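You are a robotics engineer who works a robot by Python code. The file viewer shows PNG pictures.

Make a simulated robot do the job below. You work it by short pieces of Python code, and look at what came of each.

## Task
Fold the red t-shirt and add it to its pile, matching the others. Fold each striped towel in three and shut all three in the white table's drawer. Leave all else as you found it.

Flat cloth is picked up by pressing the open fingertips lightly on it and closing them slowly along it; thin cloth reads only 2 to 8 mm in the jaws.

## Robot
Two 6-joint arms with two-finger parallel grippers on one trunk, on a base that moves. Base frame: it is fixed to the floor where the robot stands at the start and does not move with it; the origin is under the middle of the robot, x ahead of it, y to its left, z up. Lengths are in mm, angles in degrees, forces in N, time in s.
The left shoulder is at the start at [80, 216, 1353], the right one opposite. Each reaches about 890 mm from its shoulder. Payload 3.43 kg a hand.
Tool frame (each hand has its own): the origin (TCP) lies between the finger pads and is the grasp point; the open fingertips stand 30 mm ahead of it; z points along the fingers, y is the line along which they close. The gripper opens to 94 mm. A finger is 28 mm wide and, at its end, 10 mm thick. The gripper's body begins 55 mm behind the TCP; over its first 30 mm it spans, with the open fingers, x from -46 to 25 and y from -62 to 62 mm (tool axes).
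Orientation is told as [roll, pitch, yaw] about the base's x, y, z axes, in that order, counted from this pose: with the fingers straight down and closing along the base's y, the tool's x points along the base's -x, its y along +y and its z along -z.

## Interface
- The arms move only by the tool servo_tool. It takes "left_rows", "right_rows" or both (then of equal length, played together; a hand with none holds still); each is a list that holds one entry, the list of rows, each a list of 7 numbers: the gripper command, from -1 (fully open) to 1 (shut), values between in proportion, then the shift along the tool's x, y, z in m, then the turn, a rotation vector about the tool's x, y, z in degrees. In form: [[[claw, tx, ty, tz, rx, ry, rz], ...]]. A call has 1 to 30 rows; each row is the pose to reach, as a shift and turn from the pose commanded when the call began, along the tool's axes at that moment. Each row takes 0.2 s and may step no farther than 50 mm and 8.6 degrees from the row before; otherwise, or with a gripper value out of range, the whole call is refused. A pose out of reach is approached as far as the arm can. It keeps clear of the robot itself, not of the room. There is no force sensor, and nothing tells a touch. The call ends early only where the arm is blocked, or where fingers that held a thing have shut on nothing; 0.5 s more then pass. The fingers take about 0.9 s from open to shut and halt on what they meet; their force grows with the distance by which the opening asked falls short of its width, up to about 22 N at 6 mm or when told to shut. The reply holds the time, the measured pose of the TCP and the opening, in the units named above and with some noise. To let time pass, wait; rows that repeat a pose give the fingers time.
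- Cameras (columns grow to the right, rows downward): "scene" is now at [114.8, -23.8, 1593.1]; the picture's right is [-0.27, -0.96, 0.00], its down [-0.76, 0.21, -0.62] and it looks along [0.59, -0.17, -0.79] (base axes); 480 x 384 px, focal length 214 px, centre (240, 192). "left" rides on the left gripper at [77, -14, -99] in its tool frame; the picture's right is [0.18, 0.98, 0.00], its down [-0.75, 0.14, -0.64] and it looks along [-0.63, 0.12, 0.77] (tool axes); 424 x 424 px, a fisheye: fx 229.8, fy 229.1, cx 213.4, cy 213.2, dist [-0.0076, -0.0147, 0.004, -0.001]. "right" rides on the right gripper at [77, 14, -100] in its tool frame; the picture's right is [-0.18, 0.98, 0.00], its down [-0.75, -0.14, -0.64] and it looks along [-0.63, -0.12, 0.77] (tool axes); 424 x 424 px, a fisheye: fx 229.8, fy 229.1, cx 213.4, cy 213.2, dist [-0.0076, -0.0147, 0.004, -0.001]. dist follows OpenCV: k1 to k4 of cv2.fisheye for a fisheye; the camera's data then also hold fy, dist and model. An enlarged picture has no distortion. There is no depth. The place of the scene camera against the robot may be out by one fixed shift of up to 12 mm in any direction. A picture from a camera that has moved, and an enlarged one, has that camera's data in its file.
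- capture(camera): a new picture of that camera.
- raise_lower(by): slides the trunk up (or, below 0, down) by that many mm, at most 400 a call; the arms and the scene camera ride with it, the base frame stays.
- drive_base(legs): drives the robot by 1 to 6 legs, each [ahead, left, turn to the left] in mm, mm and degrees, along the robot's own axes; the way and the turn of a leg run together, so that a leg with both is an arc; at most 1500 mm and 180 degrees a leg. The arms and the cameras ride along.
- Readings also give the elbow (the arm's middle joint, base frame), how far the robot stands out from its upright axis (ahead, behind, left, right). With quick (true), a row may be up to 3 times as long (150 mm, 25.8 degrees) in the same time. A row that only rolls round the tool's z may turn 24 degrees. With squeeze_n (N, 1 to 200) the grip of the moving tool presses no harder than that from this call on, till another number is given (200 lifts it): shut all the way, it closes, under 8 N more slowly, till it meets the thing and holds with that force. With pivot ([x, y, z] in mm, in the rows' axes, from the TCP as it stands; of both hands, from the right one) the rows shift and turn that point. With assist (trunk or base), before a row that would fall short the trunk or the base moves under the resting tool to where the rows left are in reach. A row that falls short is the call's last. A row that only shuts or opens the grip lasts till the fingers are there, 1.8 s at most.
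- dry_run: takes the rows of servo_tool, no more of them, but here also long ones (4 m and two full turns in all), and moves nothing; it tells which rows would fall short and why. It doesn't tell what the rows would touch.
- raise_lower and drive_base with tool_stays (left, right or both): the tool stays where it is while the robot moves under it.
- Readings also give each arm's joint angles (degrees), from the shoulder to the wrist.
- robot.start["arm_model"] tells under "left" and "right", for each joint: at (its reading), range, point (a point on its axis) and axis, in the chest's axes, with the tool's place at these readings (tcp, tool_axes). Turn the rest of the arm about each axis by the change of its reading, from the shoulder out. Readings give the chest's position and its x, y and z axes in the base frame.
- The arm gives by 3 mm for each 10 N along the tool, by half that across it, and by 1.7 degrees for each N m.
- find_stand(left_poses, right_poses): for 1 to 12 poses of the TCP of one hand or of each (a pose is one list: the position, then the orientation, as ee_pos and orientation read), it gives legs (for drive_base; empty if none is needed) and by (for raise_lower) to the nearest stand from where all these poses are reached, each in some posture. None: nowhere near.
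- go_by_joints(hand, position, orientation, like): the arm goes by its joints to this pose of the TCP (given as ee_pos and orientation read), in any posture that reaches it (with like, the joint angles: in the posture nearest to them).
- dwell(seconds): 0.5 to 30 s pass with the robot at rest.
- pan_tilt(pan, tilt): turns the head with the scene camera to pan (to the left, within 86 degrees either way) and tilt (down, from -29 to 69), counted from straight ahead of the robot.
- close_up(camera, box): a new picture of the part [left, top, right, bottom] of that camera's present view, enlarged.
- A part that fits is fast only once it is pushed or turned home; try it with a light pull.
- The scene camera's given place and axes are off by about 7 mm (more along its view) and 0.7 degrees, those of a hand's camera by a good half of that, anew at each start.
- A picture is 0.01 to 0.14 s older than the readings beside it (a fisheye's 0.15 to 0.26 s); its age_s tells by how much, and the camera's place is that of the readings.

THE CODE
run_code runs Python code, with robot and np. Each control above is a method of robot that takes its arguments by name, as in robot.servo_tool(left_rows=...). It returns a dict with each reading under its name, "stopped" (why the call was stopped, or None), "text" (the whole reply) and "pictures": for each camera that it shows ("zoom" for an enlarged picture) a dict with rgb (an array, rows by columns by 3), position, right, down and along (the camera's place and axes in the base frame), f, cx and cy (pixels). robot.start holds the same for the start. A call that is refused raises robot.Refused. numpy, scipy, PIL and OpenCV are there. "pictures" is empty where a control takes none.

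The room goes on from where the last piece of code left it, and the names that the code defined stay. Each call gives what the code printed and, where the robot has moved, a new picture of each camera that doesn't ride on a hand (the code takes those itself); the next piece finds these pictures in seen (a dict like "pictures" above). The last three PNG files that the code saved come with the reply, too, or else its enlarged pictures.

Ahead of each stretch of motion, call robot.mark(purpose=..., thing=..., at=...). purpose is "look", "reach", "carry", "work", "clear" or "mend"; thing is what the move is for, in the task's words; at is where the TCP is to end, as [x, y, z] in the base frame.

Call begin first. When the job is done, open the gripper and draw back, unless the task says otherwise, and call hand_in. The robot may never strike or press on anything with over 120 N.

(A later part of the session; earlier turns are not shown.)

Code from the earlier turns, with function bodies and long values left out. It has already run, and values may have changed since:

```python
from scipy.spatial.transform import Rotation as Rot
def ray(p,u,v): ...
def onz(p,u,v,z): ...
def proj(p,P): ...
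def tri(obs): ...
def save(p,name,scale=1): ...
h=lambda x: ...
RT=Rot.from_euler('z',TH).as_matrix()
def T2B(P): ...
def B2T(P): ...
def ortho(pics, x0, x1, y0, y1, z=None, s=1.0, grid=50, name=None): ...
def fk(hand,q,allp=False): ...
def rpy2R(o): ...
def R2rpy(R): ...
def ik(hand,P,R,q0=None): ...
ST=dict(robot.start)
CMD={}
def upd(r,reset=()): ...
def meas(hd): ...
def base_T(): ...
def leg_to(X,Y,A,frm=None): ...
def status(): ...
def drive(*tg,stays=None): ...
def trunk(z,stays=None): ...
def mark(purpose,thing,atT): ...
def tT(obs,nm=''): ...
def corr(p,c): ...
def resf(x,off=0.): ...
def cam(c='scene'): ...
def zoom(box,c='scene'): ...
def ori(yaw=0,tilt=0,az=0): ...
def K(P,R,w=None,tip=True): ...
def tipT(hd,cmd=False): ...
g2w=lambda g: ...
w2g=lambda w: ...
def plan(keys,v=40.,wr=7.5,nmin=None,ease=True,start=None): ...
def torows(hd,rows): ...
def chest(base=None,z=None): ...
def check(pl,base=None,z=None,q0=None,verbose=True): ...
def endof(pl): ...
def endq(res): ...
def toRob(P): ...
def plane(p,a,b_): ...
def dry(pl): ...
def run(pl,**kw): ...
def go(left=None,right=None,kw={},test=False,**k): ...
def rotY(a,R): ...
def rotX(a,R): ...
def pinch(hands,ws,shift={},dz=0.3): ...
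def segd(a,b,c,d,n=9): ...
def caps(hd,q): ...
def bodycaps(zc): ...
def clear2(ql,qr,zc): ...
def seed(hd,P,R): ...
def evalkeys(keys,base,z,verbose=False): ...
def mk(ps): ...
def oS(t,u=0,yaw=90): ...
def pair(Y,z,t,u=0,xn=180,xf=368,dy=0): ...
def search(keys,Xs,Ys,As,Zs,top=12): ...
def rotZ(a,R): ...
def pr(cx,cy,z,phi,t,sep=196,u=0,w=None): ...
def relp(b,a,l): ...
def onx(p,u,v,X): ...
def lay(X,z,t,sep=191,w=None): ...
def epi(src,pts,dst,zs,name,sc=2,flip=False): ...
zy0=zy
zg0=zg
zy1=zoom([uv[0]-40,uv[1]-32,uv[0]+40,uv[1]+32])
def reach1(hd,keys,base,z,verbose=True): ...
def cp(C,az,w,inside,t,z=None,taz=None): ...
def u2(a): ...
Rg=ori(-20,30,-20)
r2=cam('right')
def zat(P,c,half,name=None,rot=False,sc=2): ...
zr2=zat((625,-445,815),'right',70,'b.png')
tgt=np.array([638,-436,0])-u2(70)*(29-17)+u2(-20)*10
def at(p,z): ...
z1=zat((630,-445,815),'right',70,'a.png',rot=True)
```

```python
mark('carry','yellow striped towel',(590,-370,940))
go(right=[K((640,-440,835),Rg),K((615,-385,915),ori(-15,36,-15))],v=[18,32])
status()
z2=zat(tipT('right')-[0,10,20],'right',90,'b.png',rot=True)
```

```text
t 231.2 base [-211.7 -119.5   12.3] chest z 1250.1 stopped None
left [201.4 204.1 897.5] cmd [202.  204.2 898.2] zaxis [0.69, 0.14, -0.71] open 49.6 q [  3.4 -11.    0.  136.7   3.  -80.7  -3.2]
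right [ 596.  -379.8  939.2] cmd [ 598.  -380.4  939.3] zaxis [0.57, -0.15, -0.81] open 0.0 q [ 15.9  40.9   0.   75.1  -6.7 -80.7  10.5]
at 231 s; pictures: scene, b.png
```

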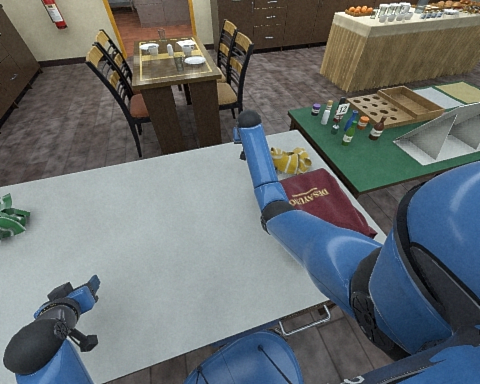

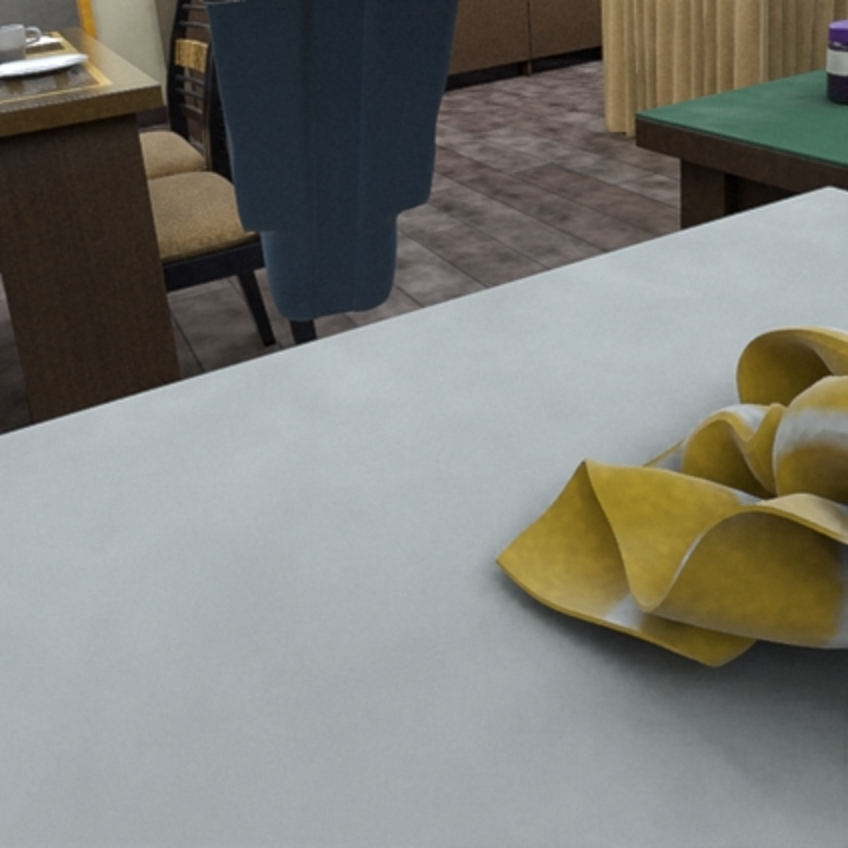

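```python
zr3=zat((630,-450,815),'right',55,'a.png')
zl3=zat((600,-500,815),'left',36,'b.png')
zs3=zat((620,-480,820),'scene',40,'c.png')
```

```text
at 231 s; pictures: a.png, b.png, c.png
```

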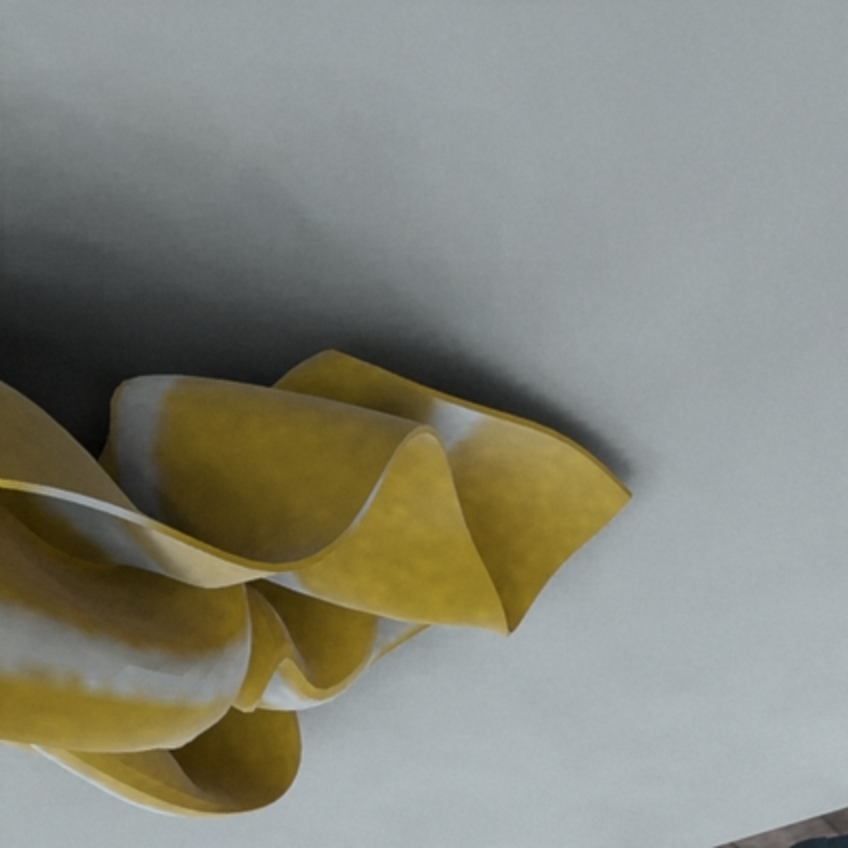

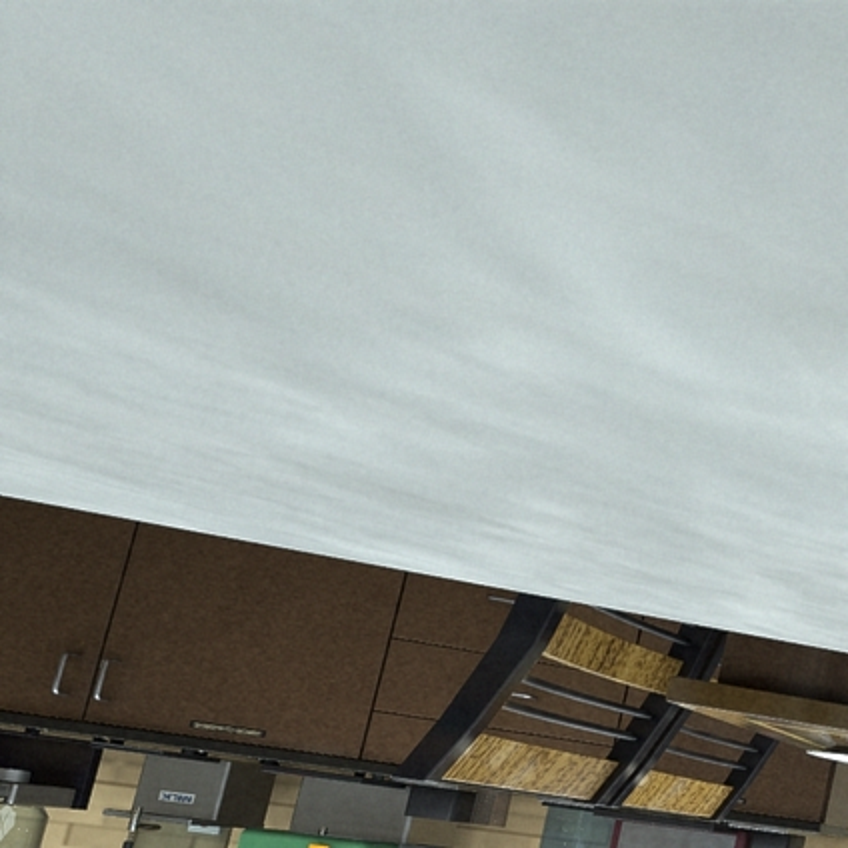

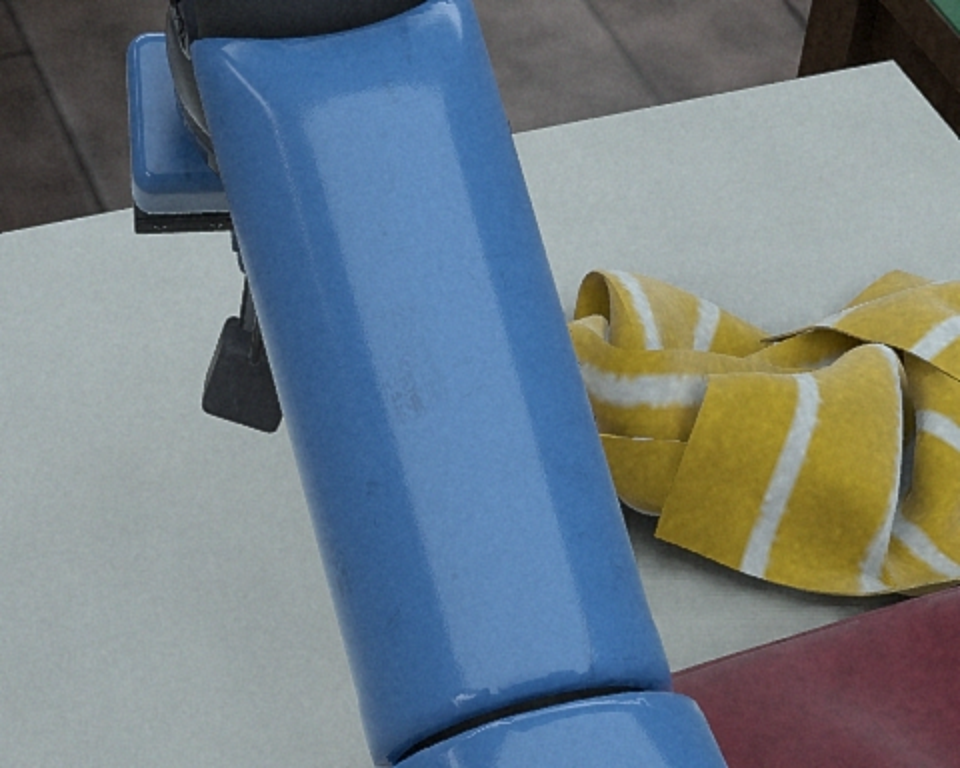

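```python
def unrot(u,v): return 847-u,847-v
def intool(p,hd,u,v,zs):
    # tool frame from camera pose of that picture
    for z in zs: print(z,B2T(onz(p,h(u),h(v),z)))
print('corner before closing');intool(z1,'right',*unrot(339,457),[802,806,810,814])
print('outer finger near-low corner');intool(z1,'right',*unrot(267,487),[800,802,806,810])
print('inner finger near-low corner');intool(z1,'right',*unrot(560,437),[800,802,806,810])
Pt=np.array([627.3,-445.2,834.]);Rt=RT.T@Rg
for s in (1,-1): print('nominal',Pt+Rt@[14,s*16.5,30],Pt+Rt@[8,s*16.5,30],Pt+Rt@[0,s*16.5,30])
print('now');intool(zr3,'right',632,494,[802,805,810]);intool(zr3,'right',510,634,[820,825,830]);intool(zr3,'right',425,428,[828,833,838]);intool(zr3,'right',462,402,[808,812,816]);intool(zr3,'right',332,350,[802,806])
```

```text
corner before closing
802 [ 642.1 -440.6  802. ]
806 [ 636.  -438.1  806. ]
810 [ 630.  -435.7  810. ]
814 [ 624.  -433.3  814. ]
outer finger near-low corner
800 [ 644.5 -431.7  800. ]
802 [ 641.5 -430.8  802. ]
806 [ 635.5 -428.8  806. ]
810 [ 629.5 -426.8  810. ]
inner finger near-low corner
800 [ 632.1 -466.3  800. ]
802 [ 629.4 -464.5  802. ]
806 [ 624.  -460.9  806. ]
810 [ 618.5 -457.2  810. ]
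nominal [ 635.6 -430.7  801. ] [ 640.5 -432.5  804. ] [ 647.  -434.8  808. ]
nominal [ 624.4 -461.7  801. ] [ 629.2 -463.5  804. ] [ 635.8 -465.8  808. ]
now
802 [ 646.7 -434.9  802. ]
805 [ 643.9 -433.2  805. ]
810 [ 639.1 -430.3  810. ]
820 [ 648.9 -467.3  820. ]
825 [ 643.5 -463.   825. ]
830 [ 638.1 -458.8  830. ]
828 [ 594.7 -439.2  828. ]
833 [ 590.8 -435.7  833. ]
838 [ 586.9 -432.1  838. ]
808 [ 609.1 -444.2  808. ]
812 [ 606.1 -441.6  812. ]
816 [ 603. -439.  816.]
802 [ 595.4 -459.2  802. ]
806 [ 592.8 -456.3  806. ]
at 231 s; pictures: none, as the robot has not moved
```

```python
def lean(R,az,a):
    """swing the fingers by a degrees toward azimuth az (table frame)"""
    ax=np.array([np.sin(np.radians(az)),-np.cos(np.radians(az)),0])
    return RT@Rot.from_rotvec(ax*np.radians(a)).as_matrix()@RT.T@R
az=58
Rg=lean(ori(az-90,26,az-90),az+180,4)
print(RT.T@Rg)
tgt=np.array([643,-433,0])-u2(az)*(36-21)+u2(az-90)*1
mark('mend','yellow striped towel',at(tgt,832))
go(right=[K(at(tgt+u2(az)*36,840),Rg,42),K(at(tgt+u2(az)*20,824),Rg,42),K(at(tgt+u2(az)*3,820),Rg,42),K(at(tgt,805),Rg,42)],v=[32,18,14,9],ease=False)
status()
z1=zat((630,-445,815),'right',70,'a.png',rot=True)
```

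```text
[[-0.8  0.5  0.3]
 [ 0.5  0.8 -0.3]
 [-0.4 -0.1 -0.9]]
right hand would fall short: row 4 (row 4: the arm is stretched; short by 17.0 mm and 1.0 degrees; another posture of the arm reaches the last pose; with assist the robot looks for a place from which the rows are in reach)
right 8 rows, max err 5.6 bad [2, 3, 4, 7] qmin [ 15.4  46.8   6.9 -18.  -75.2  16.7] qmax [ 18.2  68.1  59.5 -10.3 -54.2  34. ] maxstep 30
Traceback (most recent call last):
  File "code112", line 10, in <module>
    go(right=[K(at(tgt+u2(az)*36,840),Rg,42),K(at(tgt+u2(az)*20,824),Rg,42),K(at(tgt+u2(az)*3,820),Rg,42),K(at(tgt,805),Rg,42)],v=[32,18,14,9],ease=False)
    ~~^^^^^^^^^^^^^^^^^^^^^^^^^^^^^^^^^^^^^^^^^^^^^^^^^^^^^^^^^^^^^^^^^^^^^^^^^^^^^^^^^^^^^^^^^^^^^^^^^^^^^^^^^^^^^^^^^^^^^^^^^^^^^^^^^^^^^^^^^^^^^^^^^^^^
  File "code22", line 26, in go
    raise Exception('not run')
Exception: not run
at 231 s; pictures: scene
```

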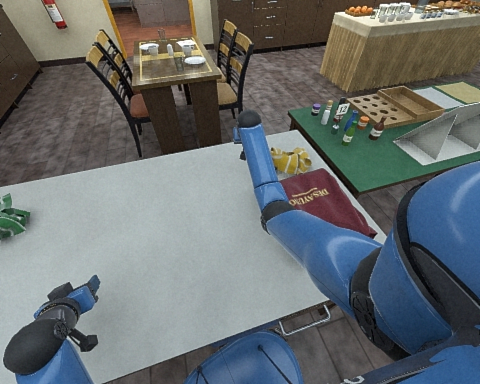

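```python
az=62
Rg=lean(ori(az-90,32,az-90),az+180,3)
tgt=np.array([643,-433,0])-u2(az)*(36-21)+u2(az-90)*1
mark('mend','yellow striped towel',at(tgt,832))
go(right=[K(at(tgt+u2(az)*36,842),Rg,42),K(at(tgt+u2(az)*20,825),Rg,42),K(at(tgt+u2(az)*3,821),Rg,42),K(at(tgt,805.5),Rg,42)],v=[32,18,14,9],ease=False)
status()
z1=zat((630,-445,815),'right',70,'a.png',rot=True)
```

```text
t 233.2 base [-211.7 -119.5   12.3] chest z 1250.1 stopped None
left [200.7 204.4 897.7] cmd [202.  204.2 898.2] zaxis [0.69, 0.14, -0.71] open 49.6 q [  3.4 -11.    0.  136.7   3.  -80.7  -3.2]
right [ 622.  -437.3  833.9] cmd [ 623.4 -438.1  830.9] zaxis [0.45, -0.29, -0.84] open 40.5 q [ 18.4  50.2   0.   39.2 -16.  -60.8  25.3]
at 233 s; pictures: scene, a.png
```

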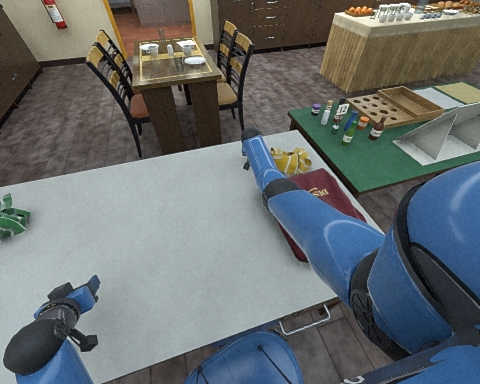

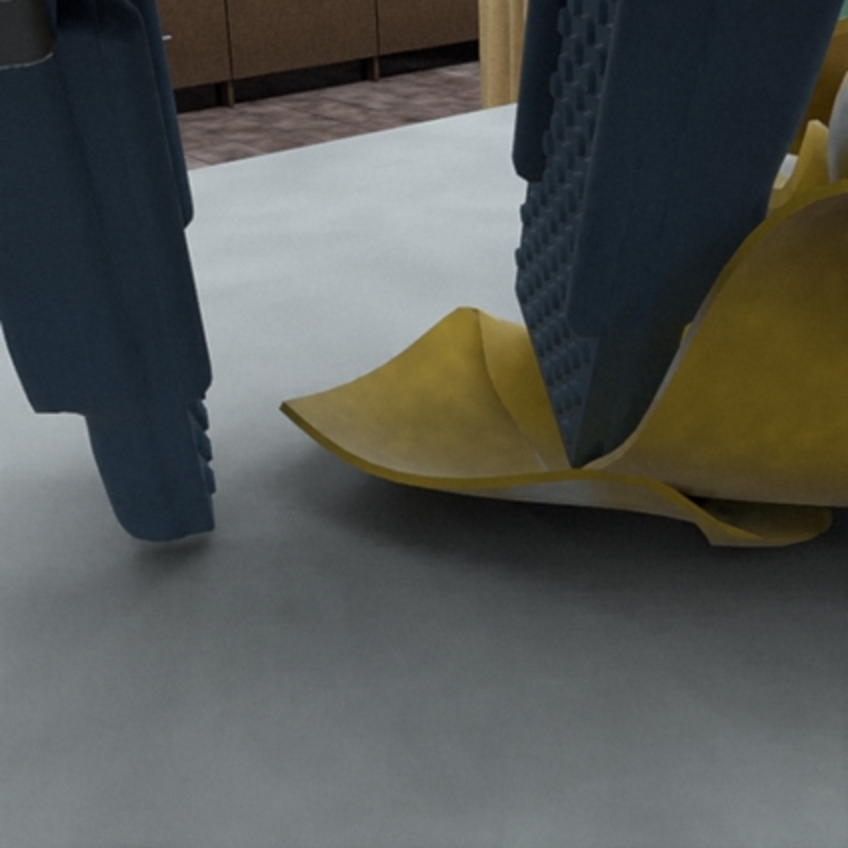

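```python
pinch(['right'],[37,32,27,22,17,12,7,0,0],shift={'right':list(-u2(az)*14+[0,0,1])})
status()
z2=zat((630,-445,815),'right',70,'b.png',rot=True)
```

```text
t 235.1 base [-211.7 -119.5   12.3] chest z 1250.1 stopped None
left [200.8 204.5 897.5] cmd [202.  204.2 898.2] zaxis [0.69, 0.14, -0.71] open 49.6 q [  3.4 -11.    0.  136.7   3.  -80.7  -3.2]
right [ 616.7 -448.7  835.3] cmd [ 616.9 -450.4  832.2] zaxis [0.45, -0.29, -0.84] open 1.9 q [ 19.6  48.6   0.   42.6 -14.9 -62.1  23.5]
at 235 s; pictures: scene, b.png
```

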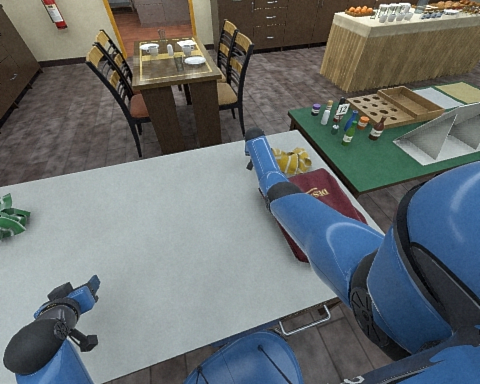

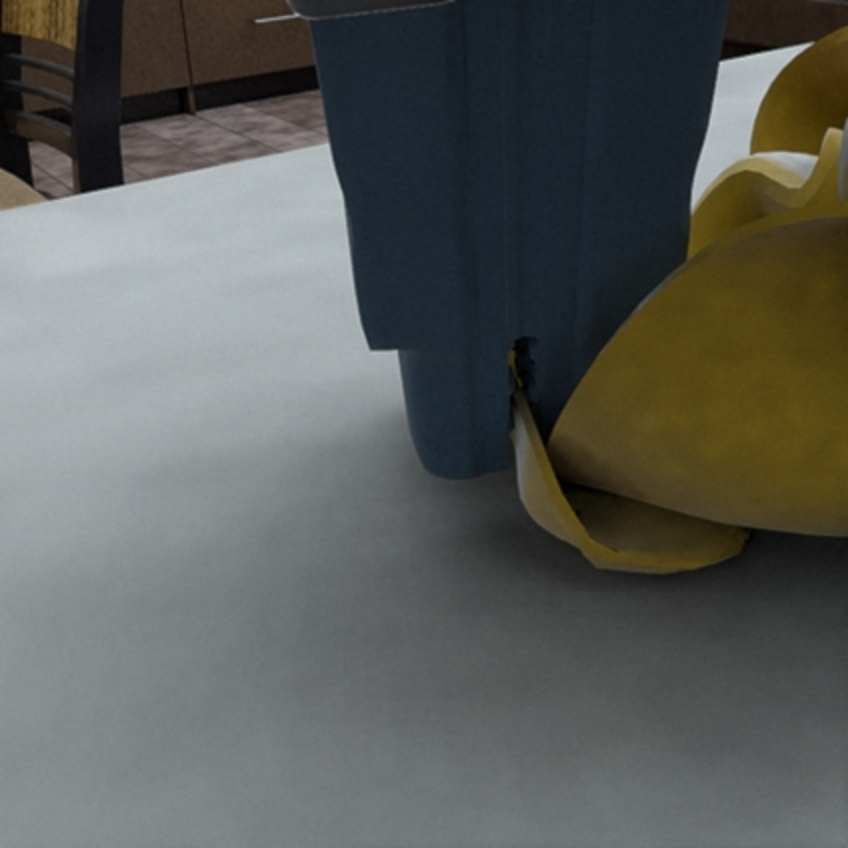

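```python
mark('carry','yellow striped towel',(390,-105,1410))
go(right=[K((630,-450,835),Rg),K((628,-400,920),ori(-20,38,-20)),K((590,-230,1060),ori(0,48,0)),K((510,-120,1135),ori(12,54,12)),K((410,-100,1165),ori(20,58,20))],v=[18,32,42,42,36])
status()
if ST['right_opening']>0.6:
    trunk(1490)
    upd(robot.pan_tilt(pan=0,tilt=50))
    status()
p=cam();save(p,'a.png',2)
```

```text
t 239.5 base [-211.7 -119.5   12.3] chest z 1250.1 stopped None
left [201.5 204.1 897.4] cmd [202.  204.2 898.2] zaxis [0.69, 0.14, -0.71] open 49.6 q [  3.4 -11.    0.  136.7   3.  -80.7  -3.2]
right [ 384.3 -108.  1181.4] cmd [ 386.1 -108.7 1180.9] zaxis [0.8, 0.29, -0.53] open 1.9 q [ -13.    37.3    0.   132.9   -4.8 -112.3    1. ]
t 244.2 base [-211.7 -119.5   12.3] chest z 1489.9 stopped None
left [ 201.3  203.7 1136.9] cmd [ 200.9  203.3 1136.7] zaxis [0.69, 0.14, -0.71] open 49.6 q [  3.3 -11.1   0.  136.7   2.9 -80.6  -3.1]
right [ 384.6 -108.5 1420.8] cmd [ 384.4 -108.6 1420. ] zaxis [0.79, 0.29, -0.53] open 1.9 q [ -13.    37.2    0.   132.9   -4.8 -112.2    1. ]
at 244 s; pictures: scene, a.png
```

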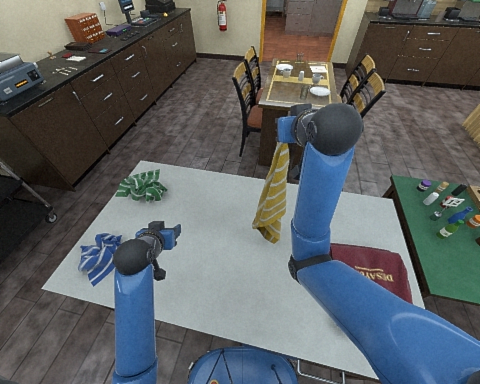

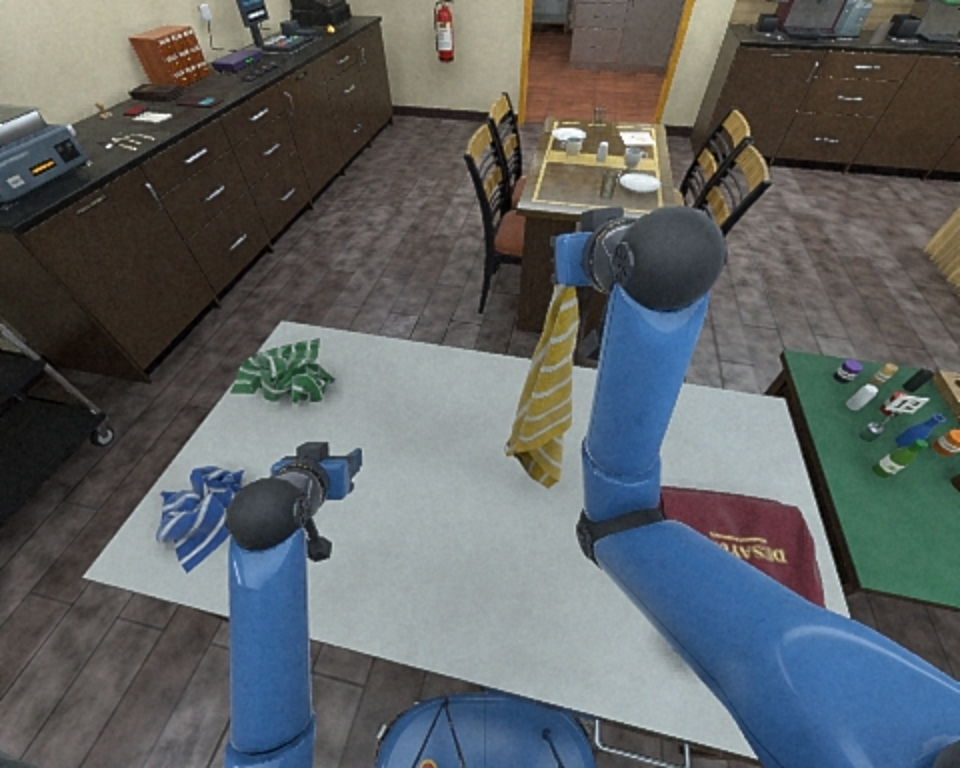

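```python
mark('carry','yellow striped towel',(385,90,1420))
drive((-205,200,0))
status()
T=tipT('right');print(T)
zs=zat(T-[0,0,260],'scene',75,'a.png')
l=cam('left');save(np.rot90(l['rgb'],2),'b.png',2)
r=cam('right');save(np.rot90(r['rgb'],2),'c.png',2)
```

```text
t 247.0 base [-207.1  202.9    0.8] chest z 1489.9 stopped None
left [ 260.6  436.1 1137.6] cmd [ 260.6  436.1 1137.6] zaxis [0.71, 0.01, -0.71] open 49.6 q [  3.3 -11.1   0.  136.7   2.9 -80.7  -3.1]
right [ 379.4   93.5 1420.5] cmd [ 379.4   93.5 1420.5] zaxis [0.84, 0.13, -0.53] open 1.9 q [ -12.9   37.2    0.   132.9   -4.6 -112.2    1. ]
[ 404.5   97.4 1404.6]
at 248 s; pictures: scene, a.png, b.png, c.png
```

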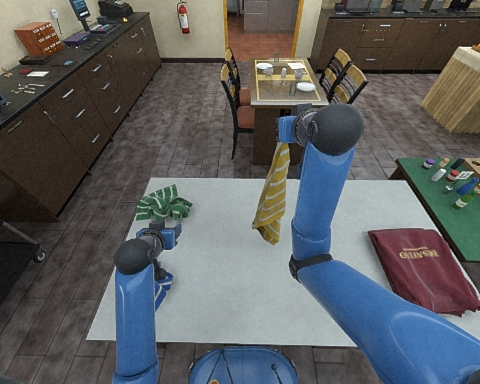

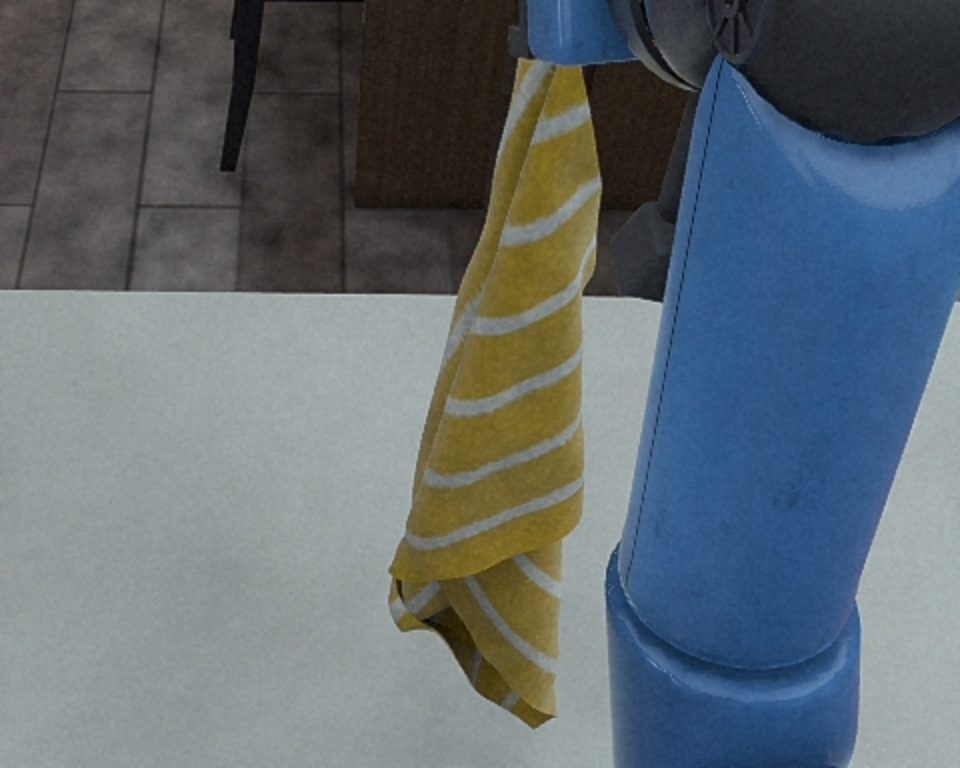

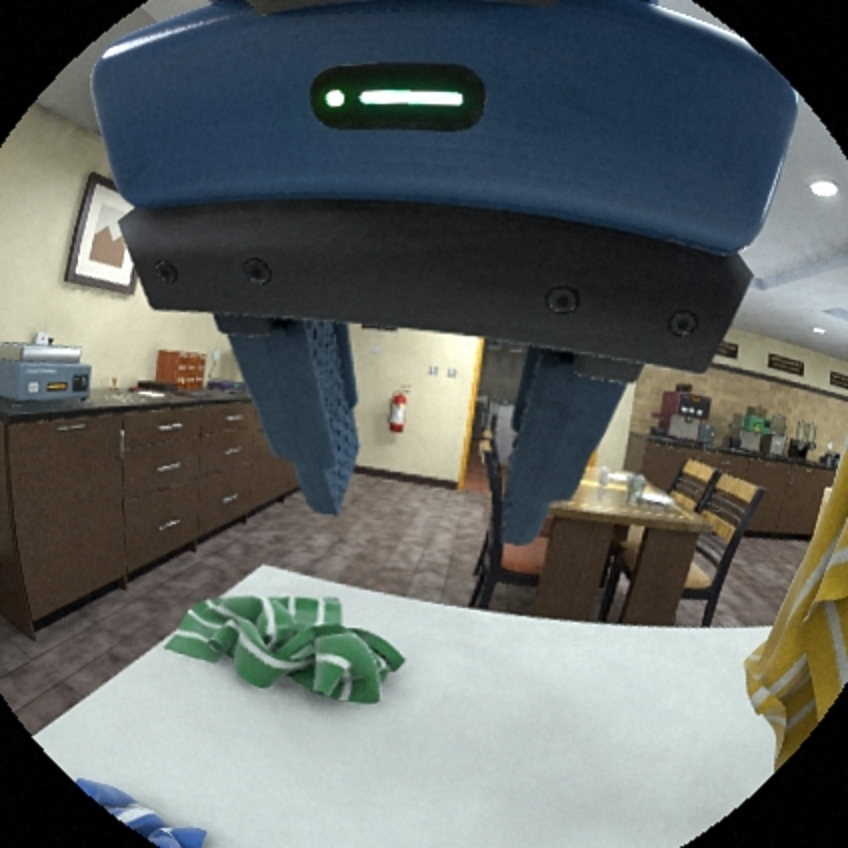

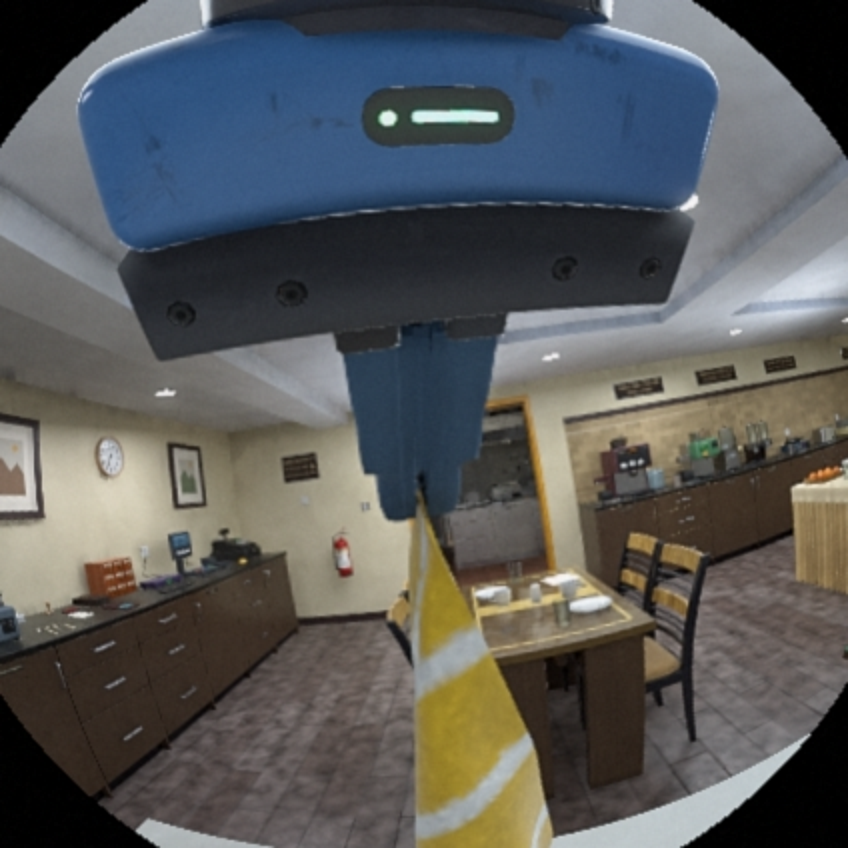

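```python
zl=zoom([0,20,120,180],'left');save(zl,'a.png',2);print(zl['rgb'].shape)
zs2=zat(T-[0,-30,380],'scene',40,'b.png')
```

```text
(424, 424, 3)
at 252 s; pictures: a.png, b.png
```

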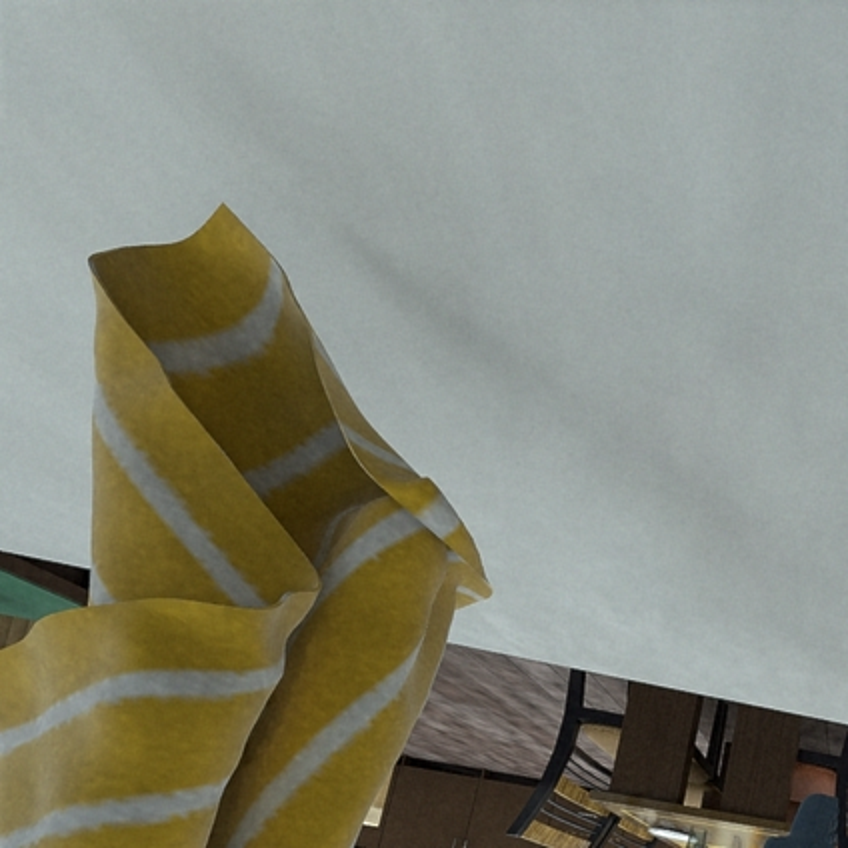

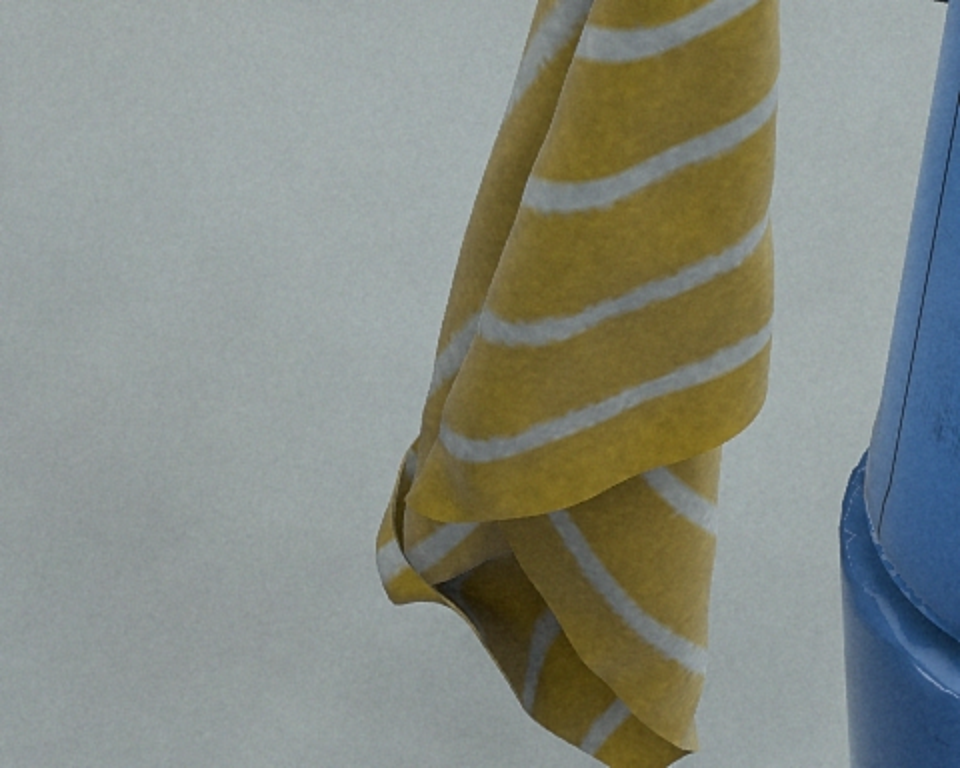

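```python
tT([(zs2,406,503),(zl,318,590)],'D')
tT([(zs2,441,437),(zl,282,675)],'s7')
tT([(zs2,480,322),(zl,226,795)],'s6')
tT([(zs2,697,750),(zl,88,261)],'low fold')
tT([(zs2,392,603),(zl,428,477)],'far fold')
print(B2T(zl['position']),B2T(zs2['position']))
zl=zoom([0,60,110,170],'left');save(zl,'a.png',2)
zs2=zat(T-[0,-30,340],'scene',40,'b.png')
```

```text
D [ 359.6  158.4 1024.5] [2.2 2.2]
s7 [ 359.7  150.8 1065.7] [0.2 0.2]
s6 [ 360.   142.9 1124. ] [0.1 0.1]
low fold [343.8  54.3 902.3] [4.1 4.1]
far fold [382.  159.8 931.6] [2.1 2.1]
[ 137.   424.8 1152.8] [ -73.6  208.3 1716.3]
at 252 s; pictures: a.png, b.png
```

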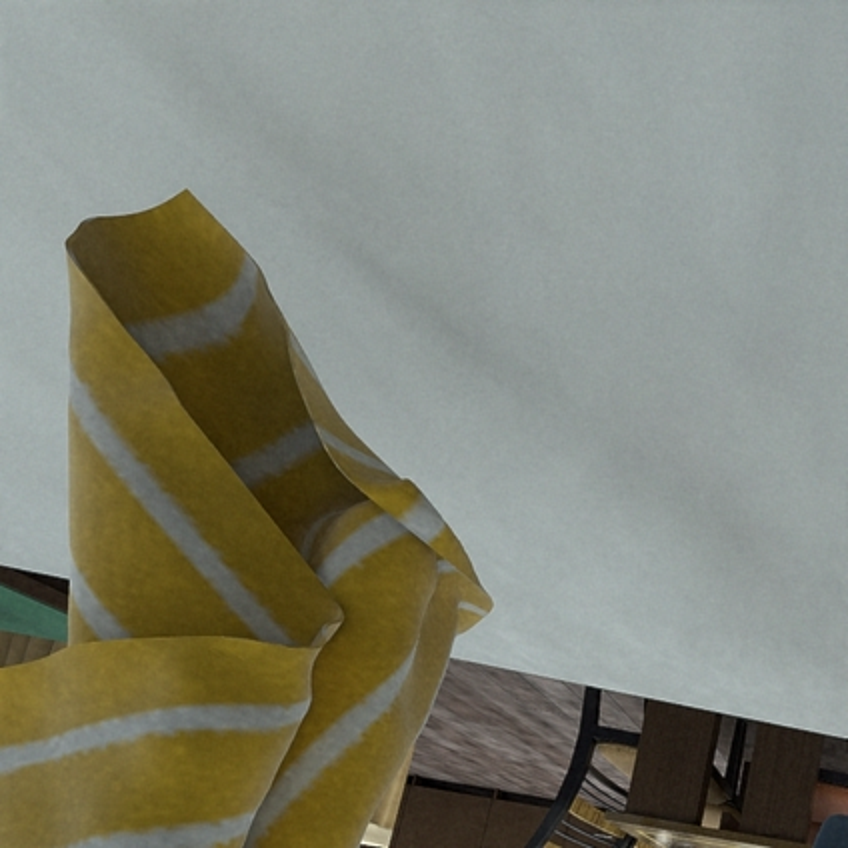

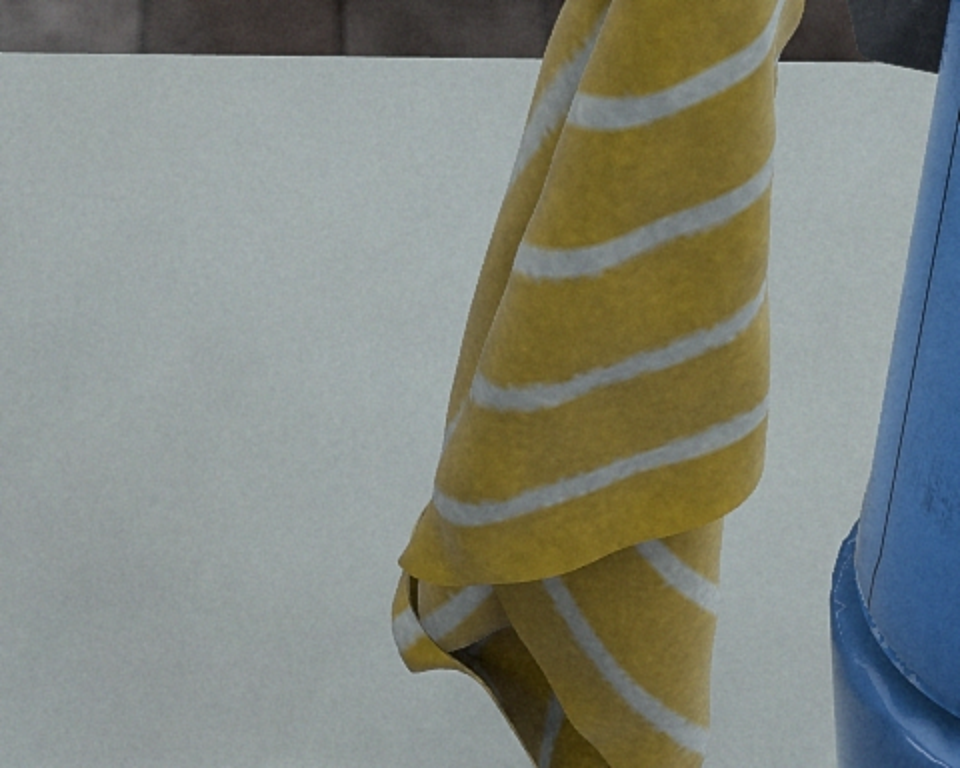

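```python
for uv in [(772,176),(700,197),(573,230),(485,253),(365,292),(265,342),(190,408),(160,497),(122,571)]:
    print(B2T(onz(zg0,h(uv[0]),h(uv[1]),805)))
print('hang right side')
for uv in [(775,35),(770,178),(766,298),(765,412),(760,482)]:
    print(onx(zs2,h(uv[0]),h(uv[1]),345),onx(zs2,h(uv[0]),h(uv[1]),375))
print('hang left side')
for uv in [(572,105),(515,255),(473,388),(434,500),(400,563)]:
    print(onx(zs2,h(uv[0]),h(uv[1]),360))
l=cam('left');
zl2=zoom([0,120,90,240],'left');save(zl2,'a.png',2)
zr=zoom([110,0,290,180],'right');save(np.rot90(zr['rgb'],2),'b.png',2)
zs3=zat(T-[0,0,150],'scene',45,'c.png')
```

```text
[750.7 595.9 805. ]
[735.  621.8 805. ]
[710.1 668.1 805. ]
[693.1 699.7 805. ]
[665.6 739.3 805. ]
[632.7 765.1 805. ]
[592.1 773.3 805. ]
[541.6 753.7 805. ]
[501.  743.6 805. ]
hang right side
[ 345.    84.  1285.6] [ 375.    75.1 1254.8]
[ 345.    77.1 1234.8] [ 375.    67.7 1200.3]
[ 345.    70.5 1186.8] [ 375.    60.7 1148.8]
[ 345.    62.8 1135.7] [ 375.    52.4 1094.1]
[ 345.    58.8 1101.3] [ 375.    48.1 1057.3]
hang left side
[ 360.   126.  1245.1]
[ 360.   135.3 1186. ]
[ 360.   142.3 1126.2]
[ 360.   150.1 1069.2]
[ 360.   158.6 1034. ]
at 252 s; pictures: a.png, b.png, c.png
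```

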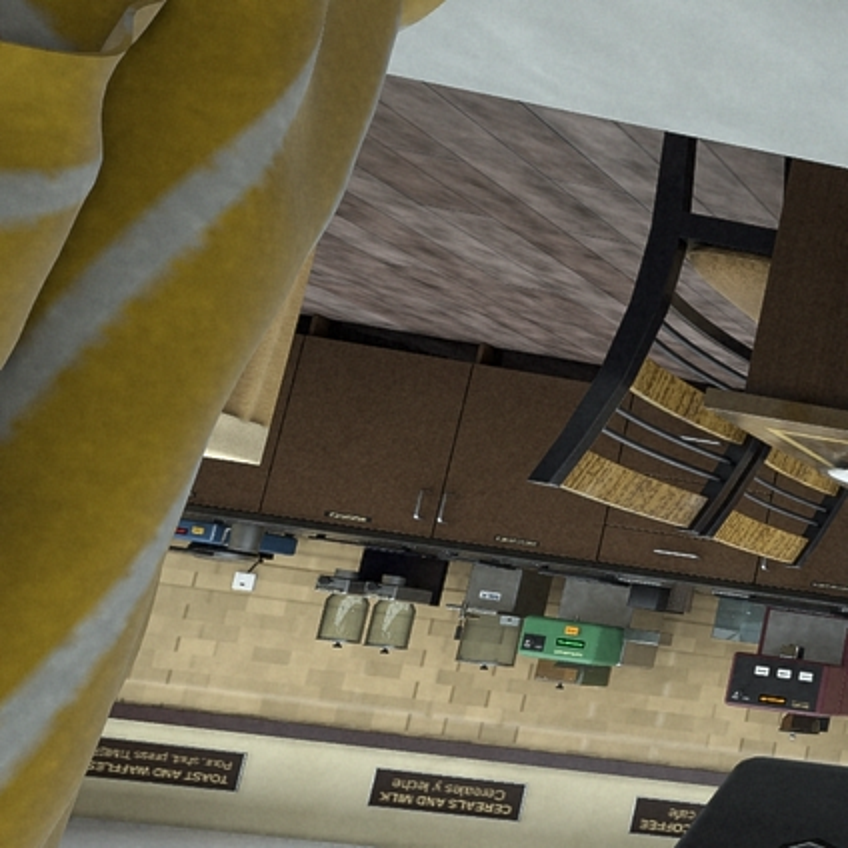

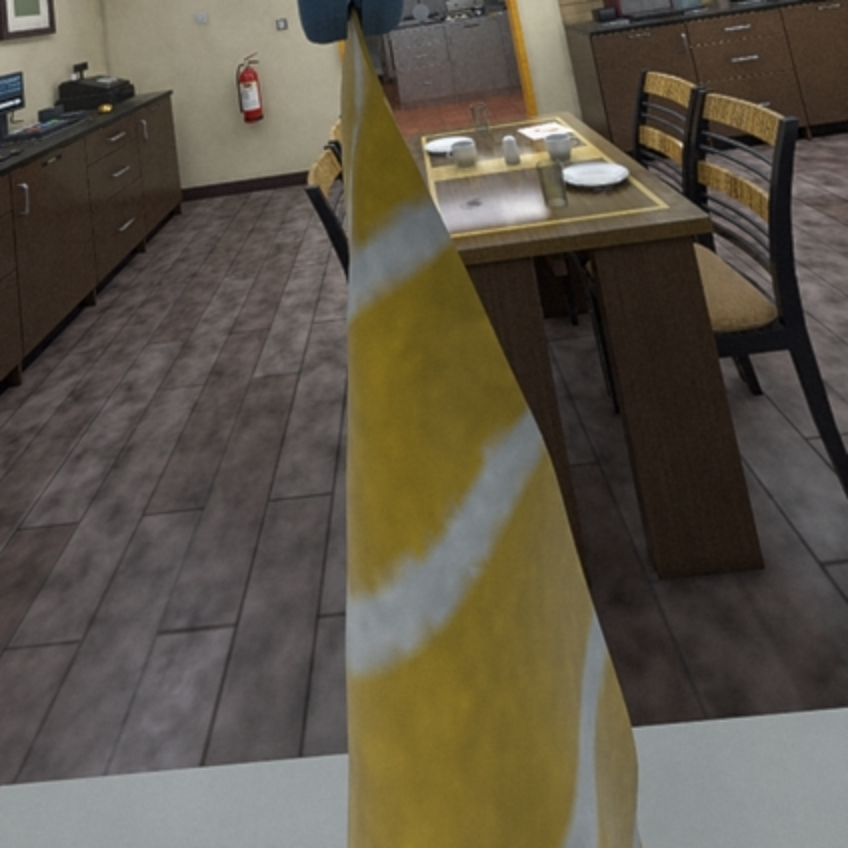

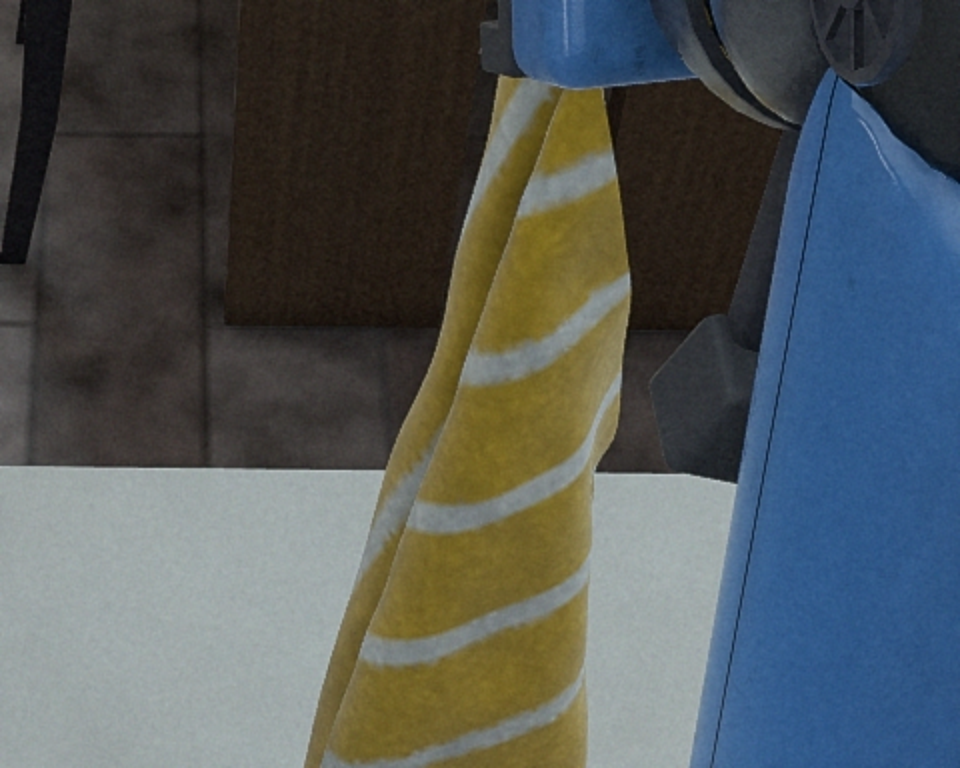

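```python
def rollz(R,a): return R@Rot.from_euler('z',a,degrees=True).as_matrix()
T=tipT('right',True);R0=CMD['right'][1]
kr=[K(T+[0,5,0],rollz(ori(4,59,4),80)),K(T+[0,10,0],rollz(ori(0,60,0),160))]
kl=[K((265,370,1090),ori(-15,55,-15),45),K((255,285,1060),ori(-35,68,-35),40)]
pl=go(left=kl,right=kr,test=True,wr=8.2)
print(B2T(ST['right_elbow']))
```

```text
every row is in reach
left 22 rows, max err 0.0 bad [] qmin [ -2.9 -24.3 121.2   3.4 -79.6 -51.6] qmax [  3.2 -11.6 136.7  47.2 -43.7  -3.6] maxstep 4
right 22 rows, max err 0.0 bad [] qmin [ -19.7   35.9  131.8  -19.  -111.9    4.9] qmax [ -13.    37.   133.1   -4.9 -108.5  164.3] maxstep 8
[ 118.3   47.9 1224. ]
at 252 s; pictures: scene
```

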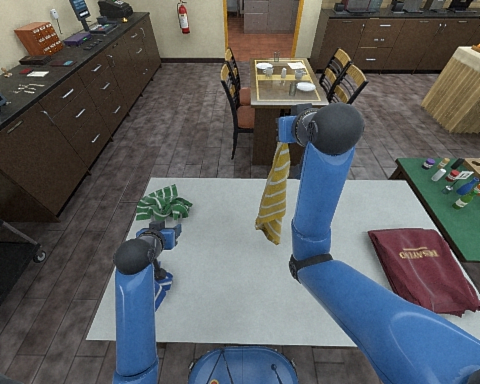

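```python
mark('reach','yellow striped towel',(340,150,1080))
run(pl)
import time
def settle():
    time.sleep(2.8)
time.sleep(2)
status()
T=tipT('right')
zs=zat(T-[0,0,280],'scene',60,'a.png')
l=cam('left');save(np.rot90(l['rgb'],2),'b.png',2)
```

```text
t 257.8 base [-207.   203.3    0.8] chest z 1489.9 stopped None
left [ 230.4  304.1 1072.2] cmd [ 232.2  301.  1071.2] zaxis [0.76, -0.53, -0.37] open 40.6 q [ -2.7 -24.1   0.  121.7  47.2 -44.2 -51.5]
right [ 377.7  109.9 1420.3] cmd [ 378.5  107.4 1419.6] zaxis [0.87, -0.0, -0.5] open 1.9 q [ -19.6   36.3    0.   132.   -18.9 -109.1  164.3]
at 261 s; pictures: scene, a.png, b.png
```

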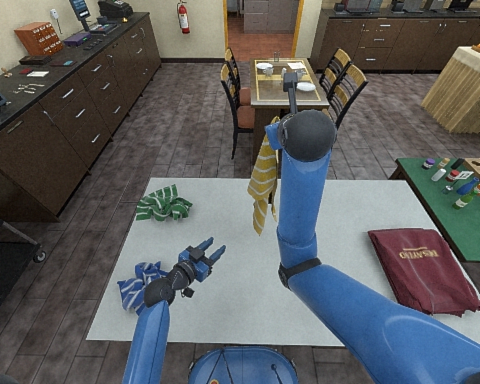

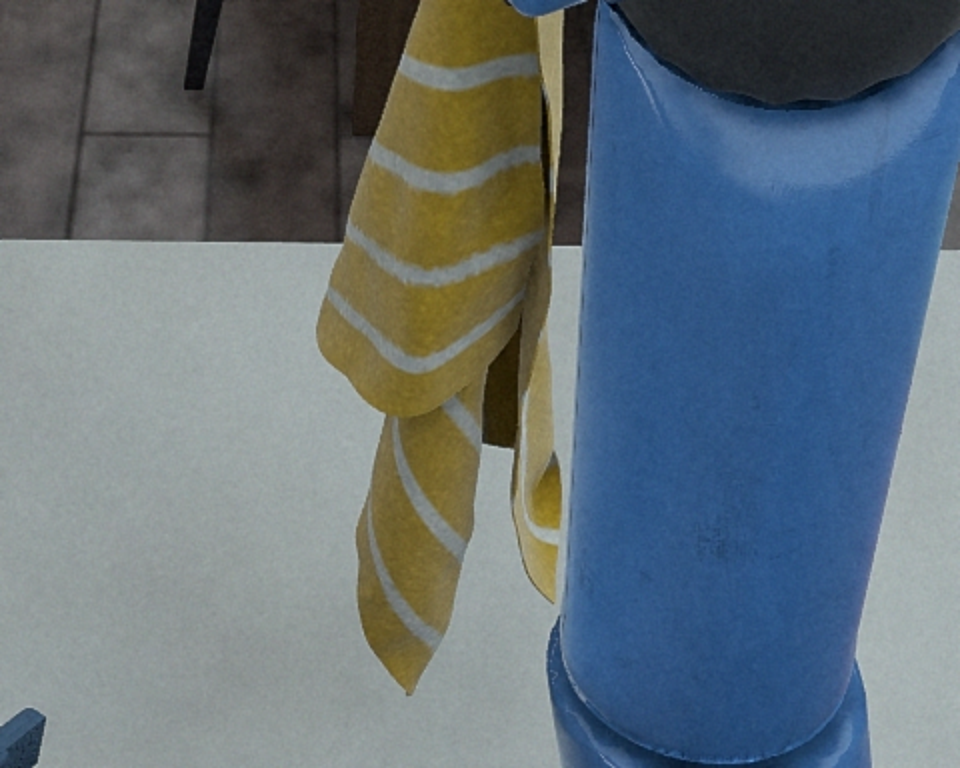

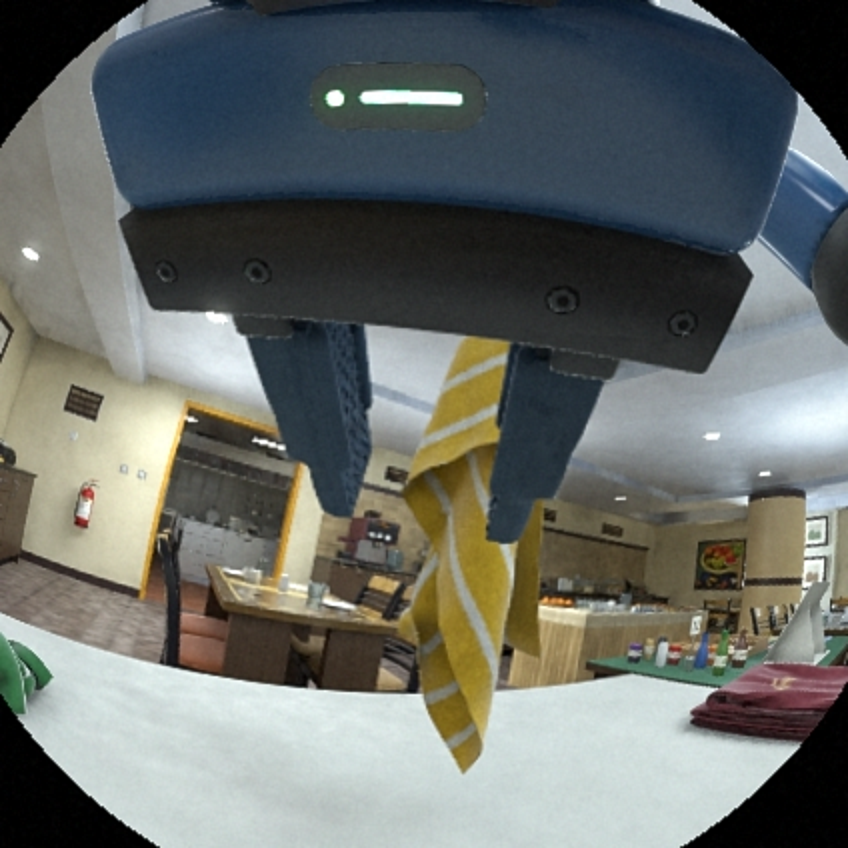

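```python
zl=zat((390,110,1030),'left',65,'a.png')
zs=zat((390,110,1060),'scene',40,'b.png')
save(np.rot90(zl['rgb'],2),'c.png',2)
print(ST['t'])
```

```text
257.8
at 263 s; pictures: a.png, b.png, c.png
```

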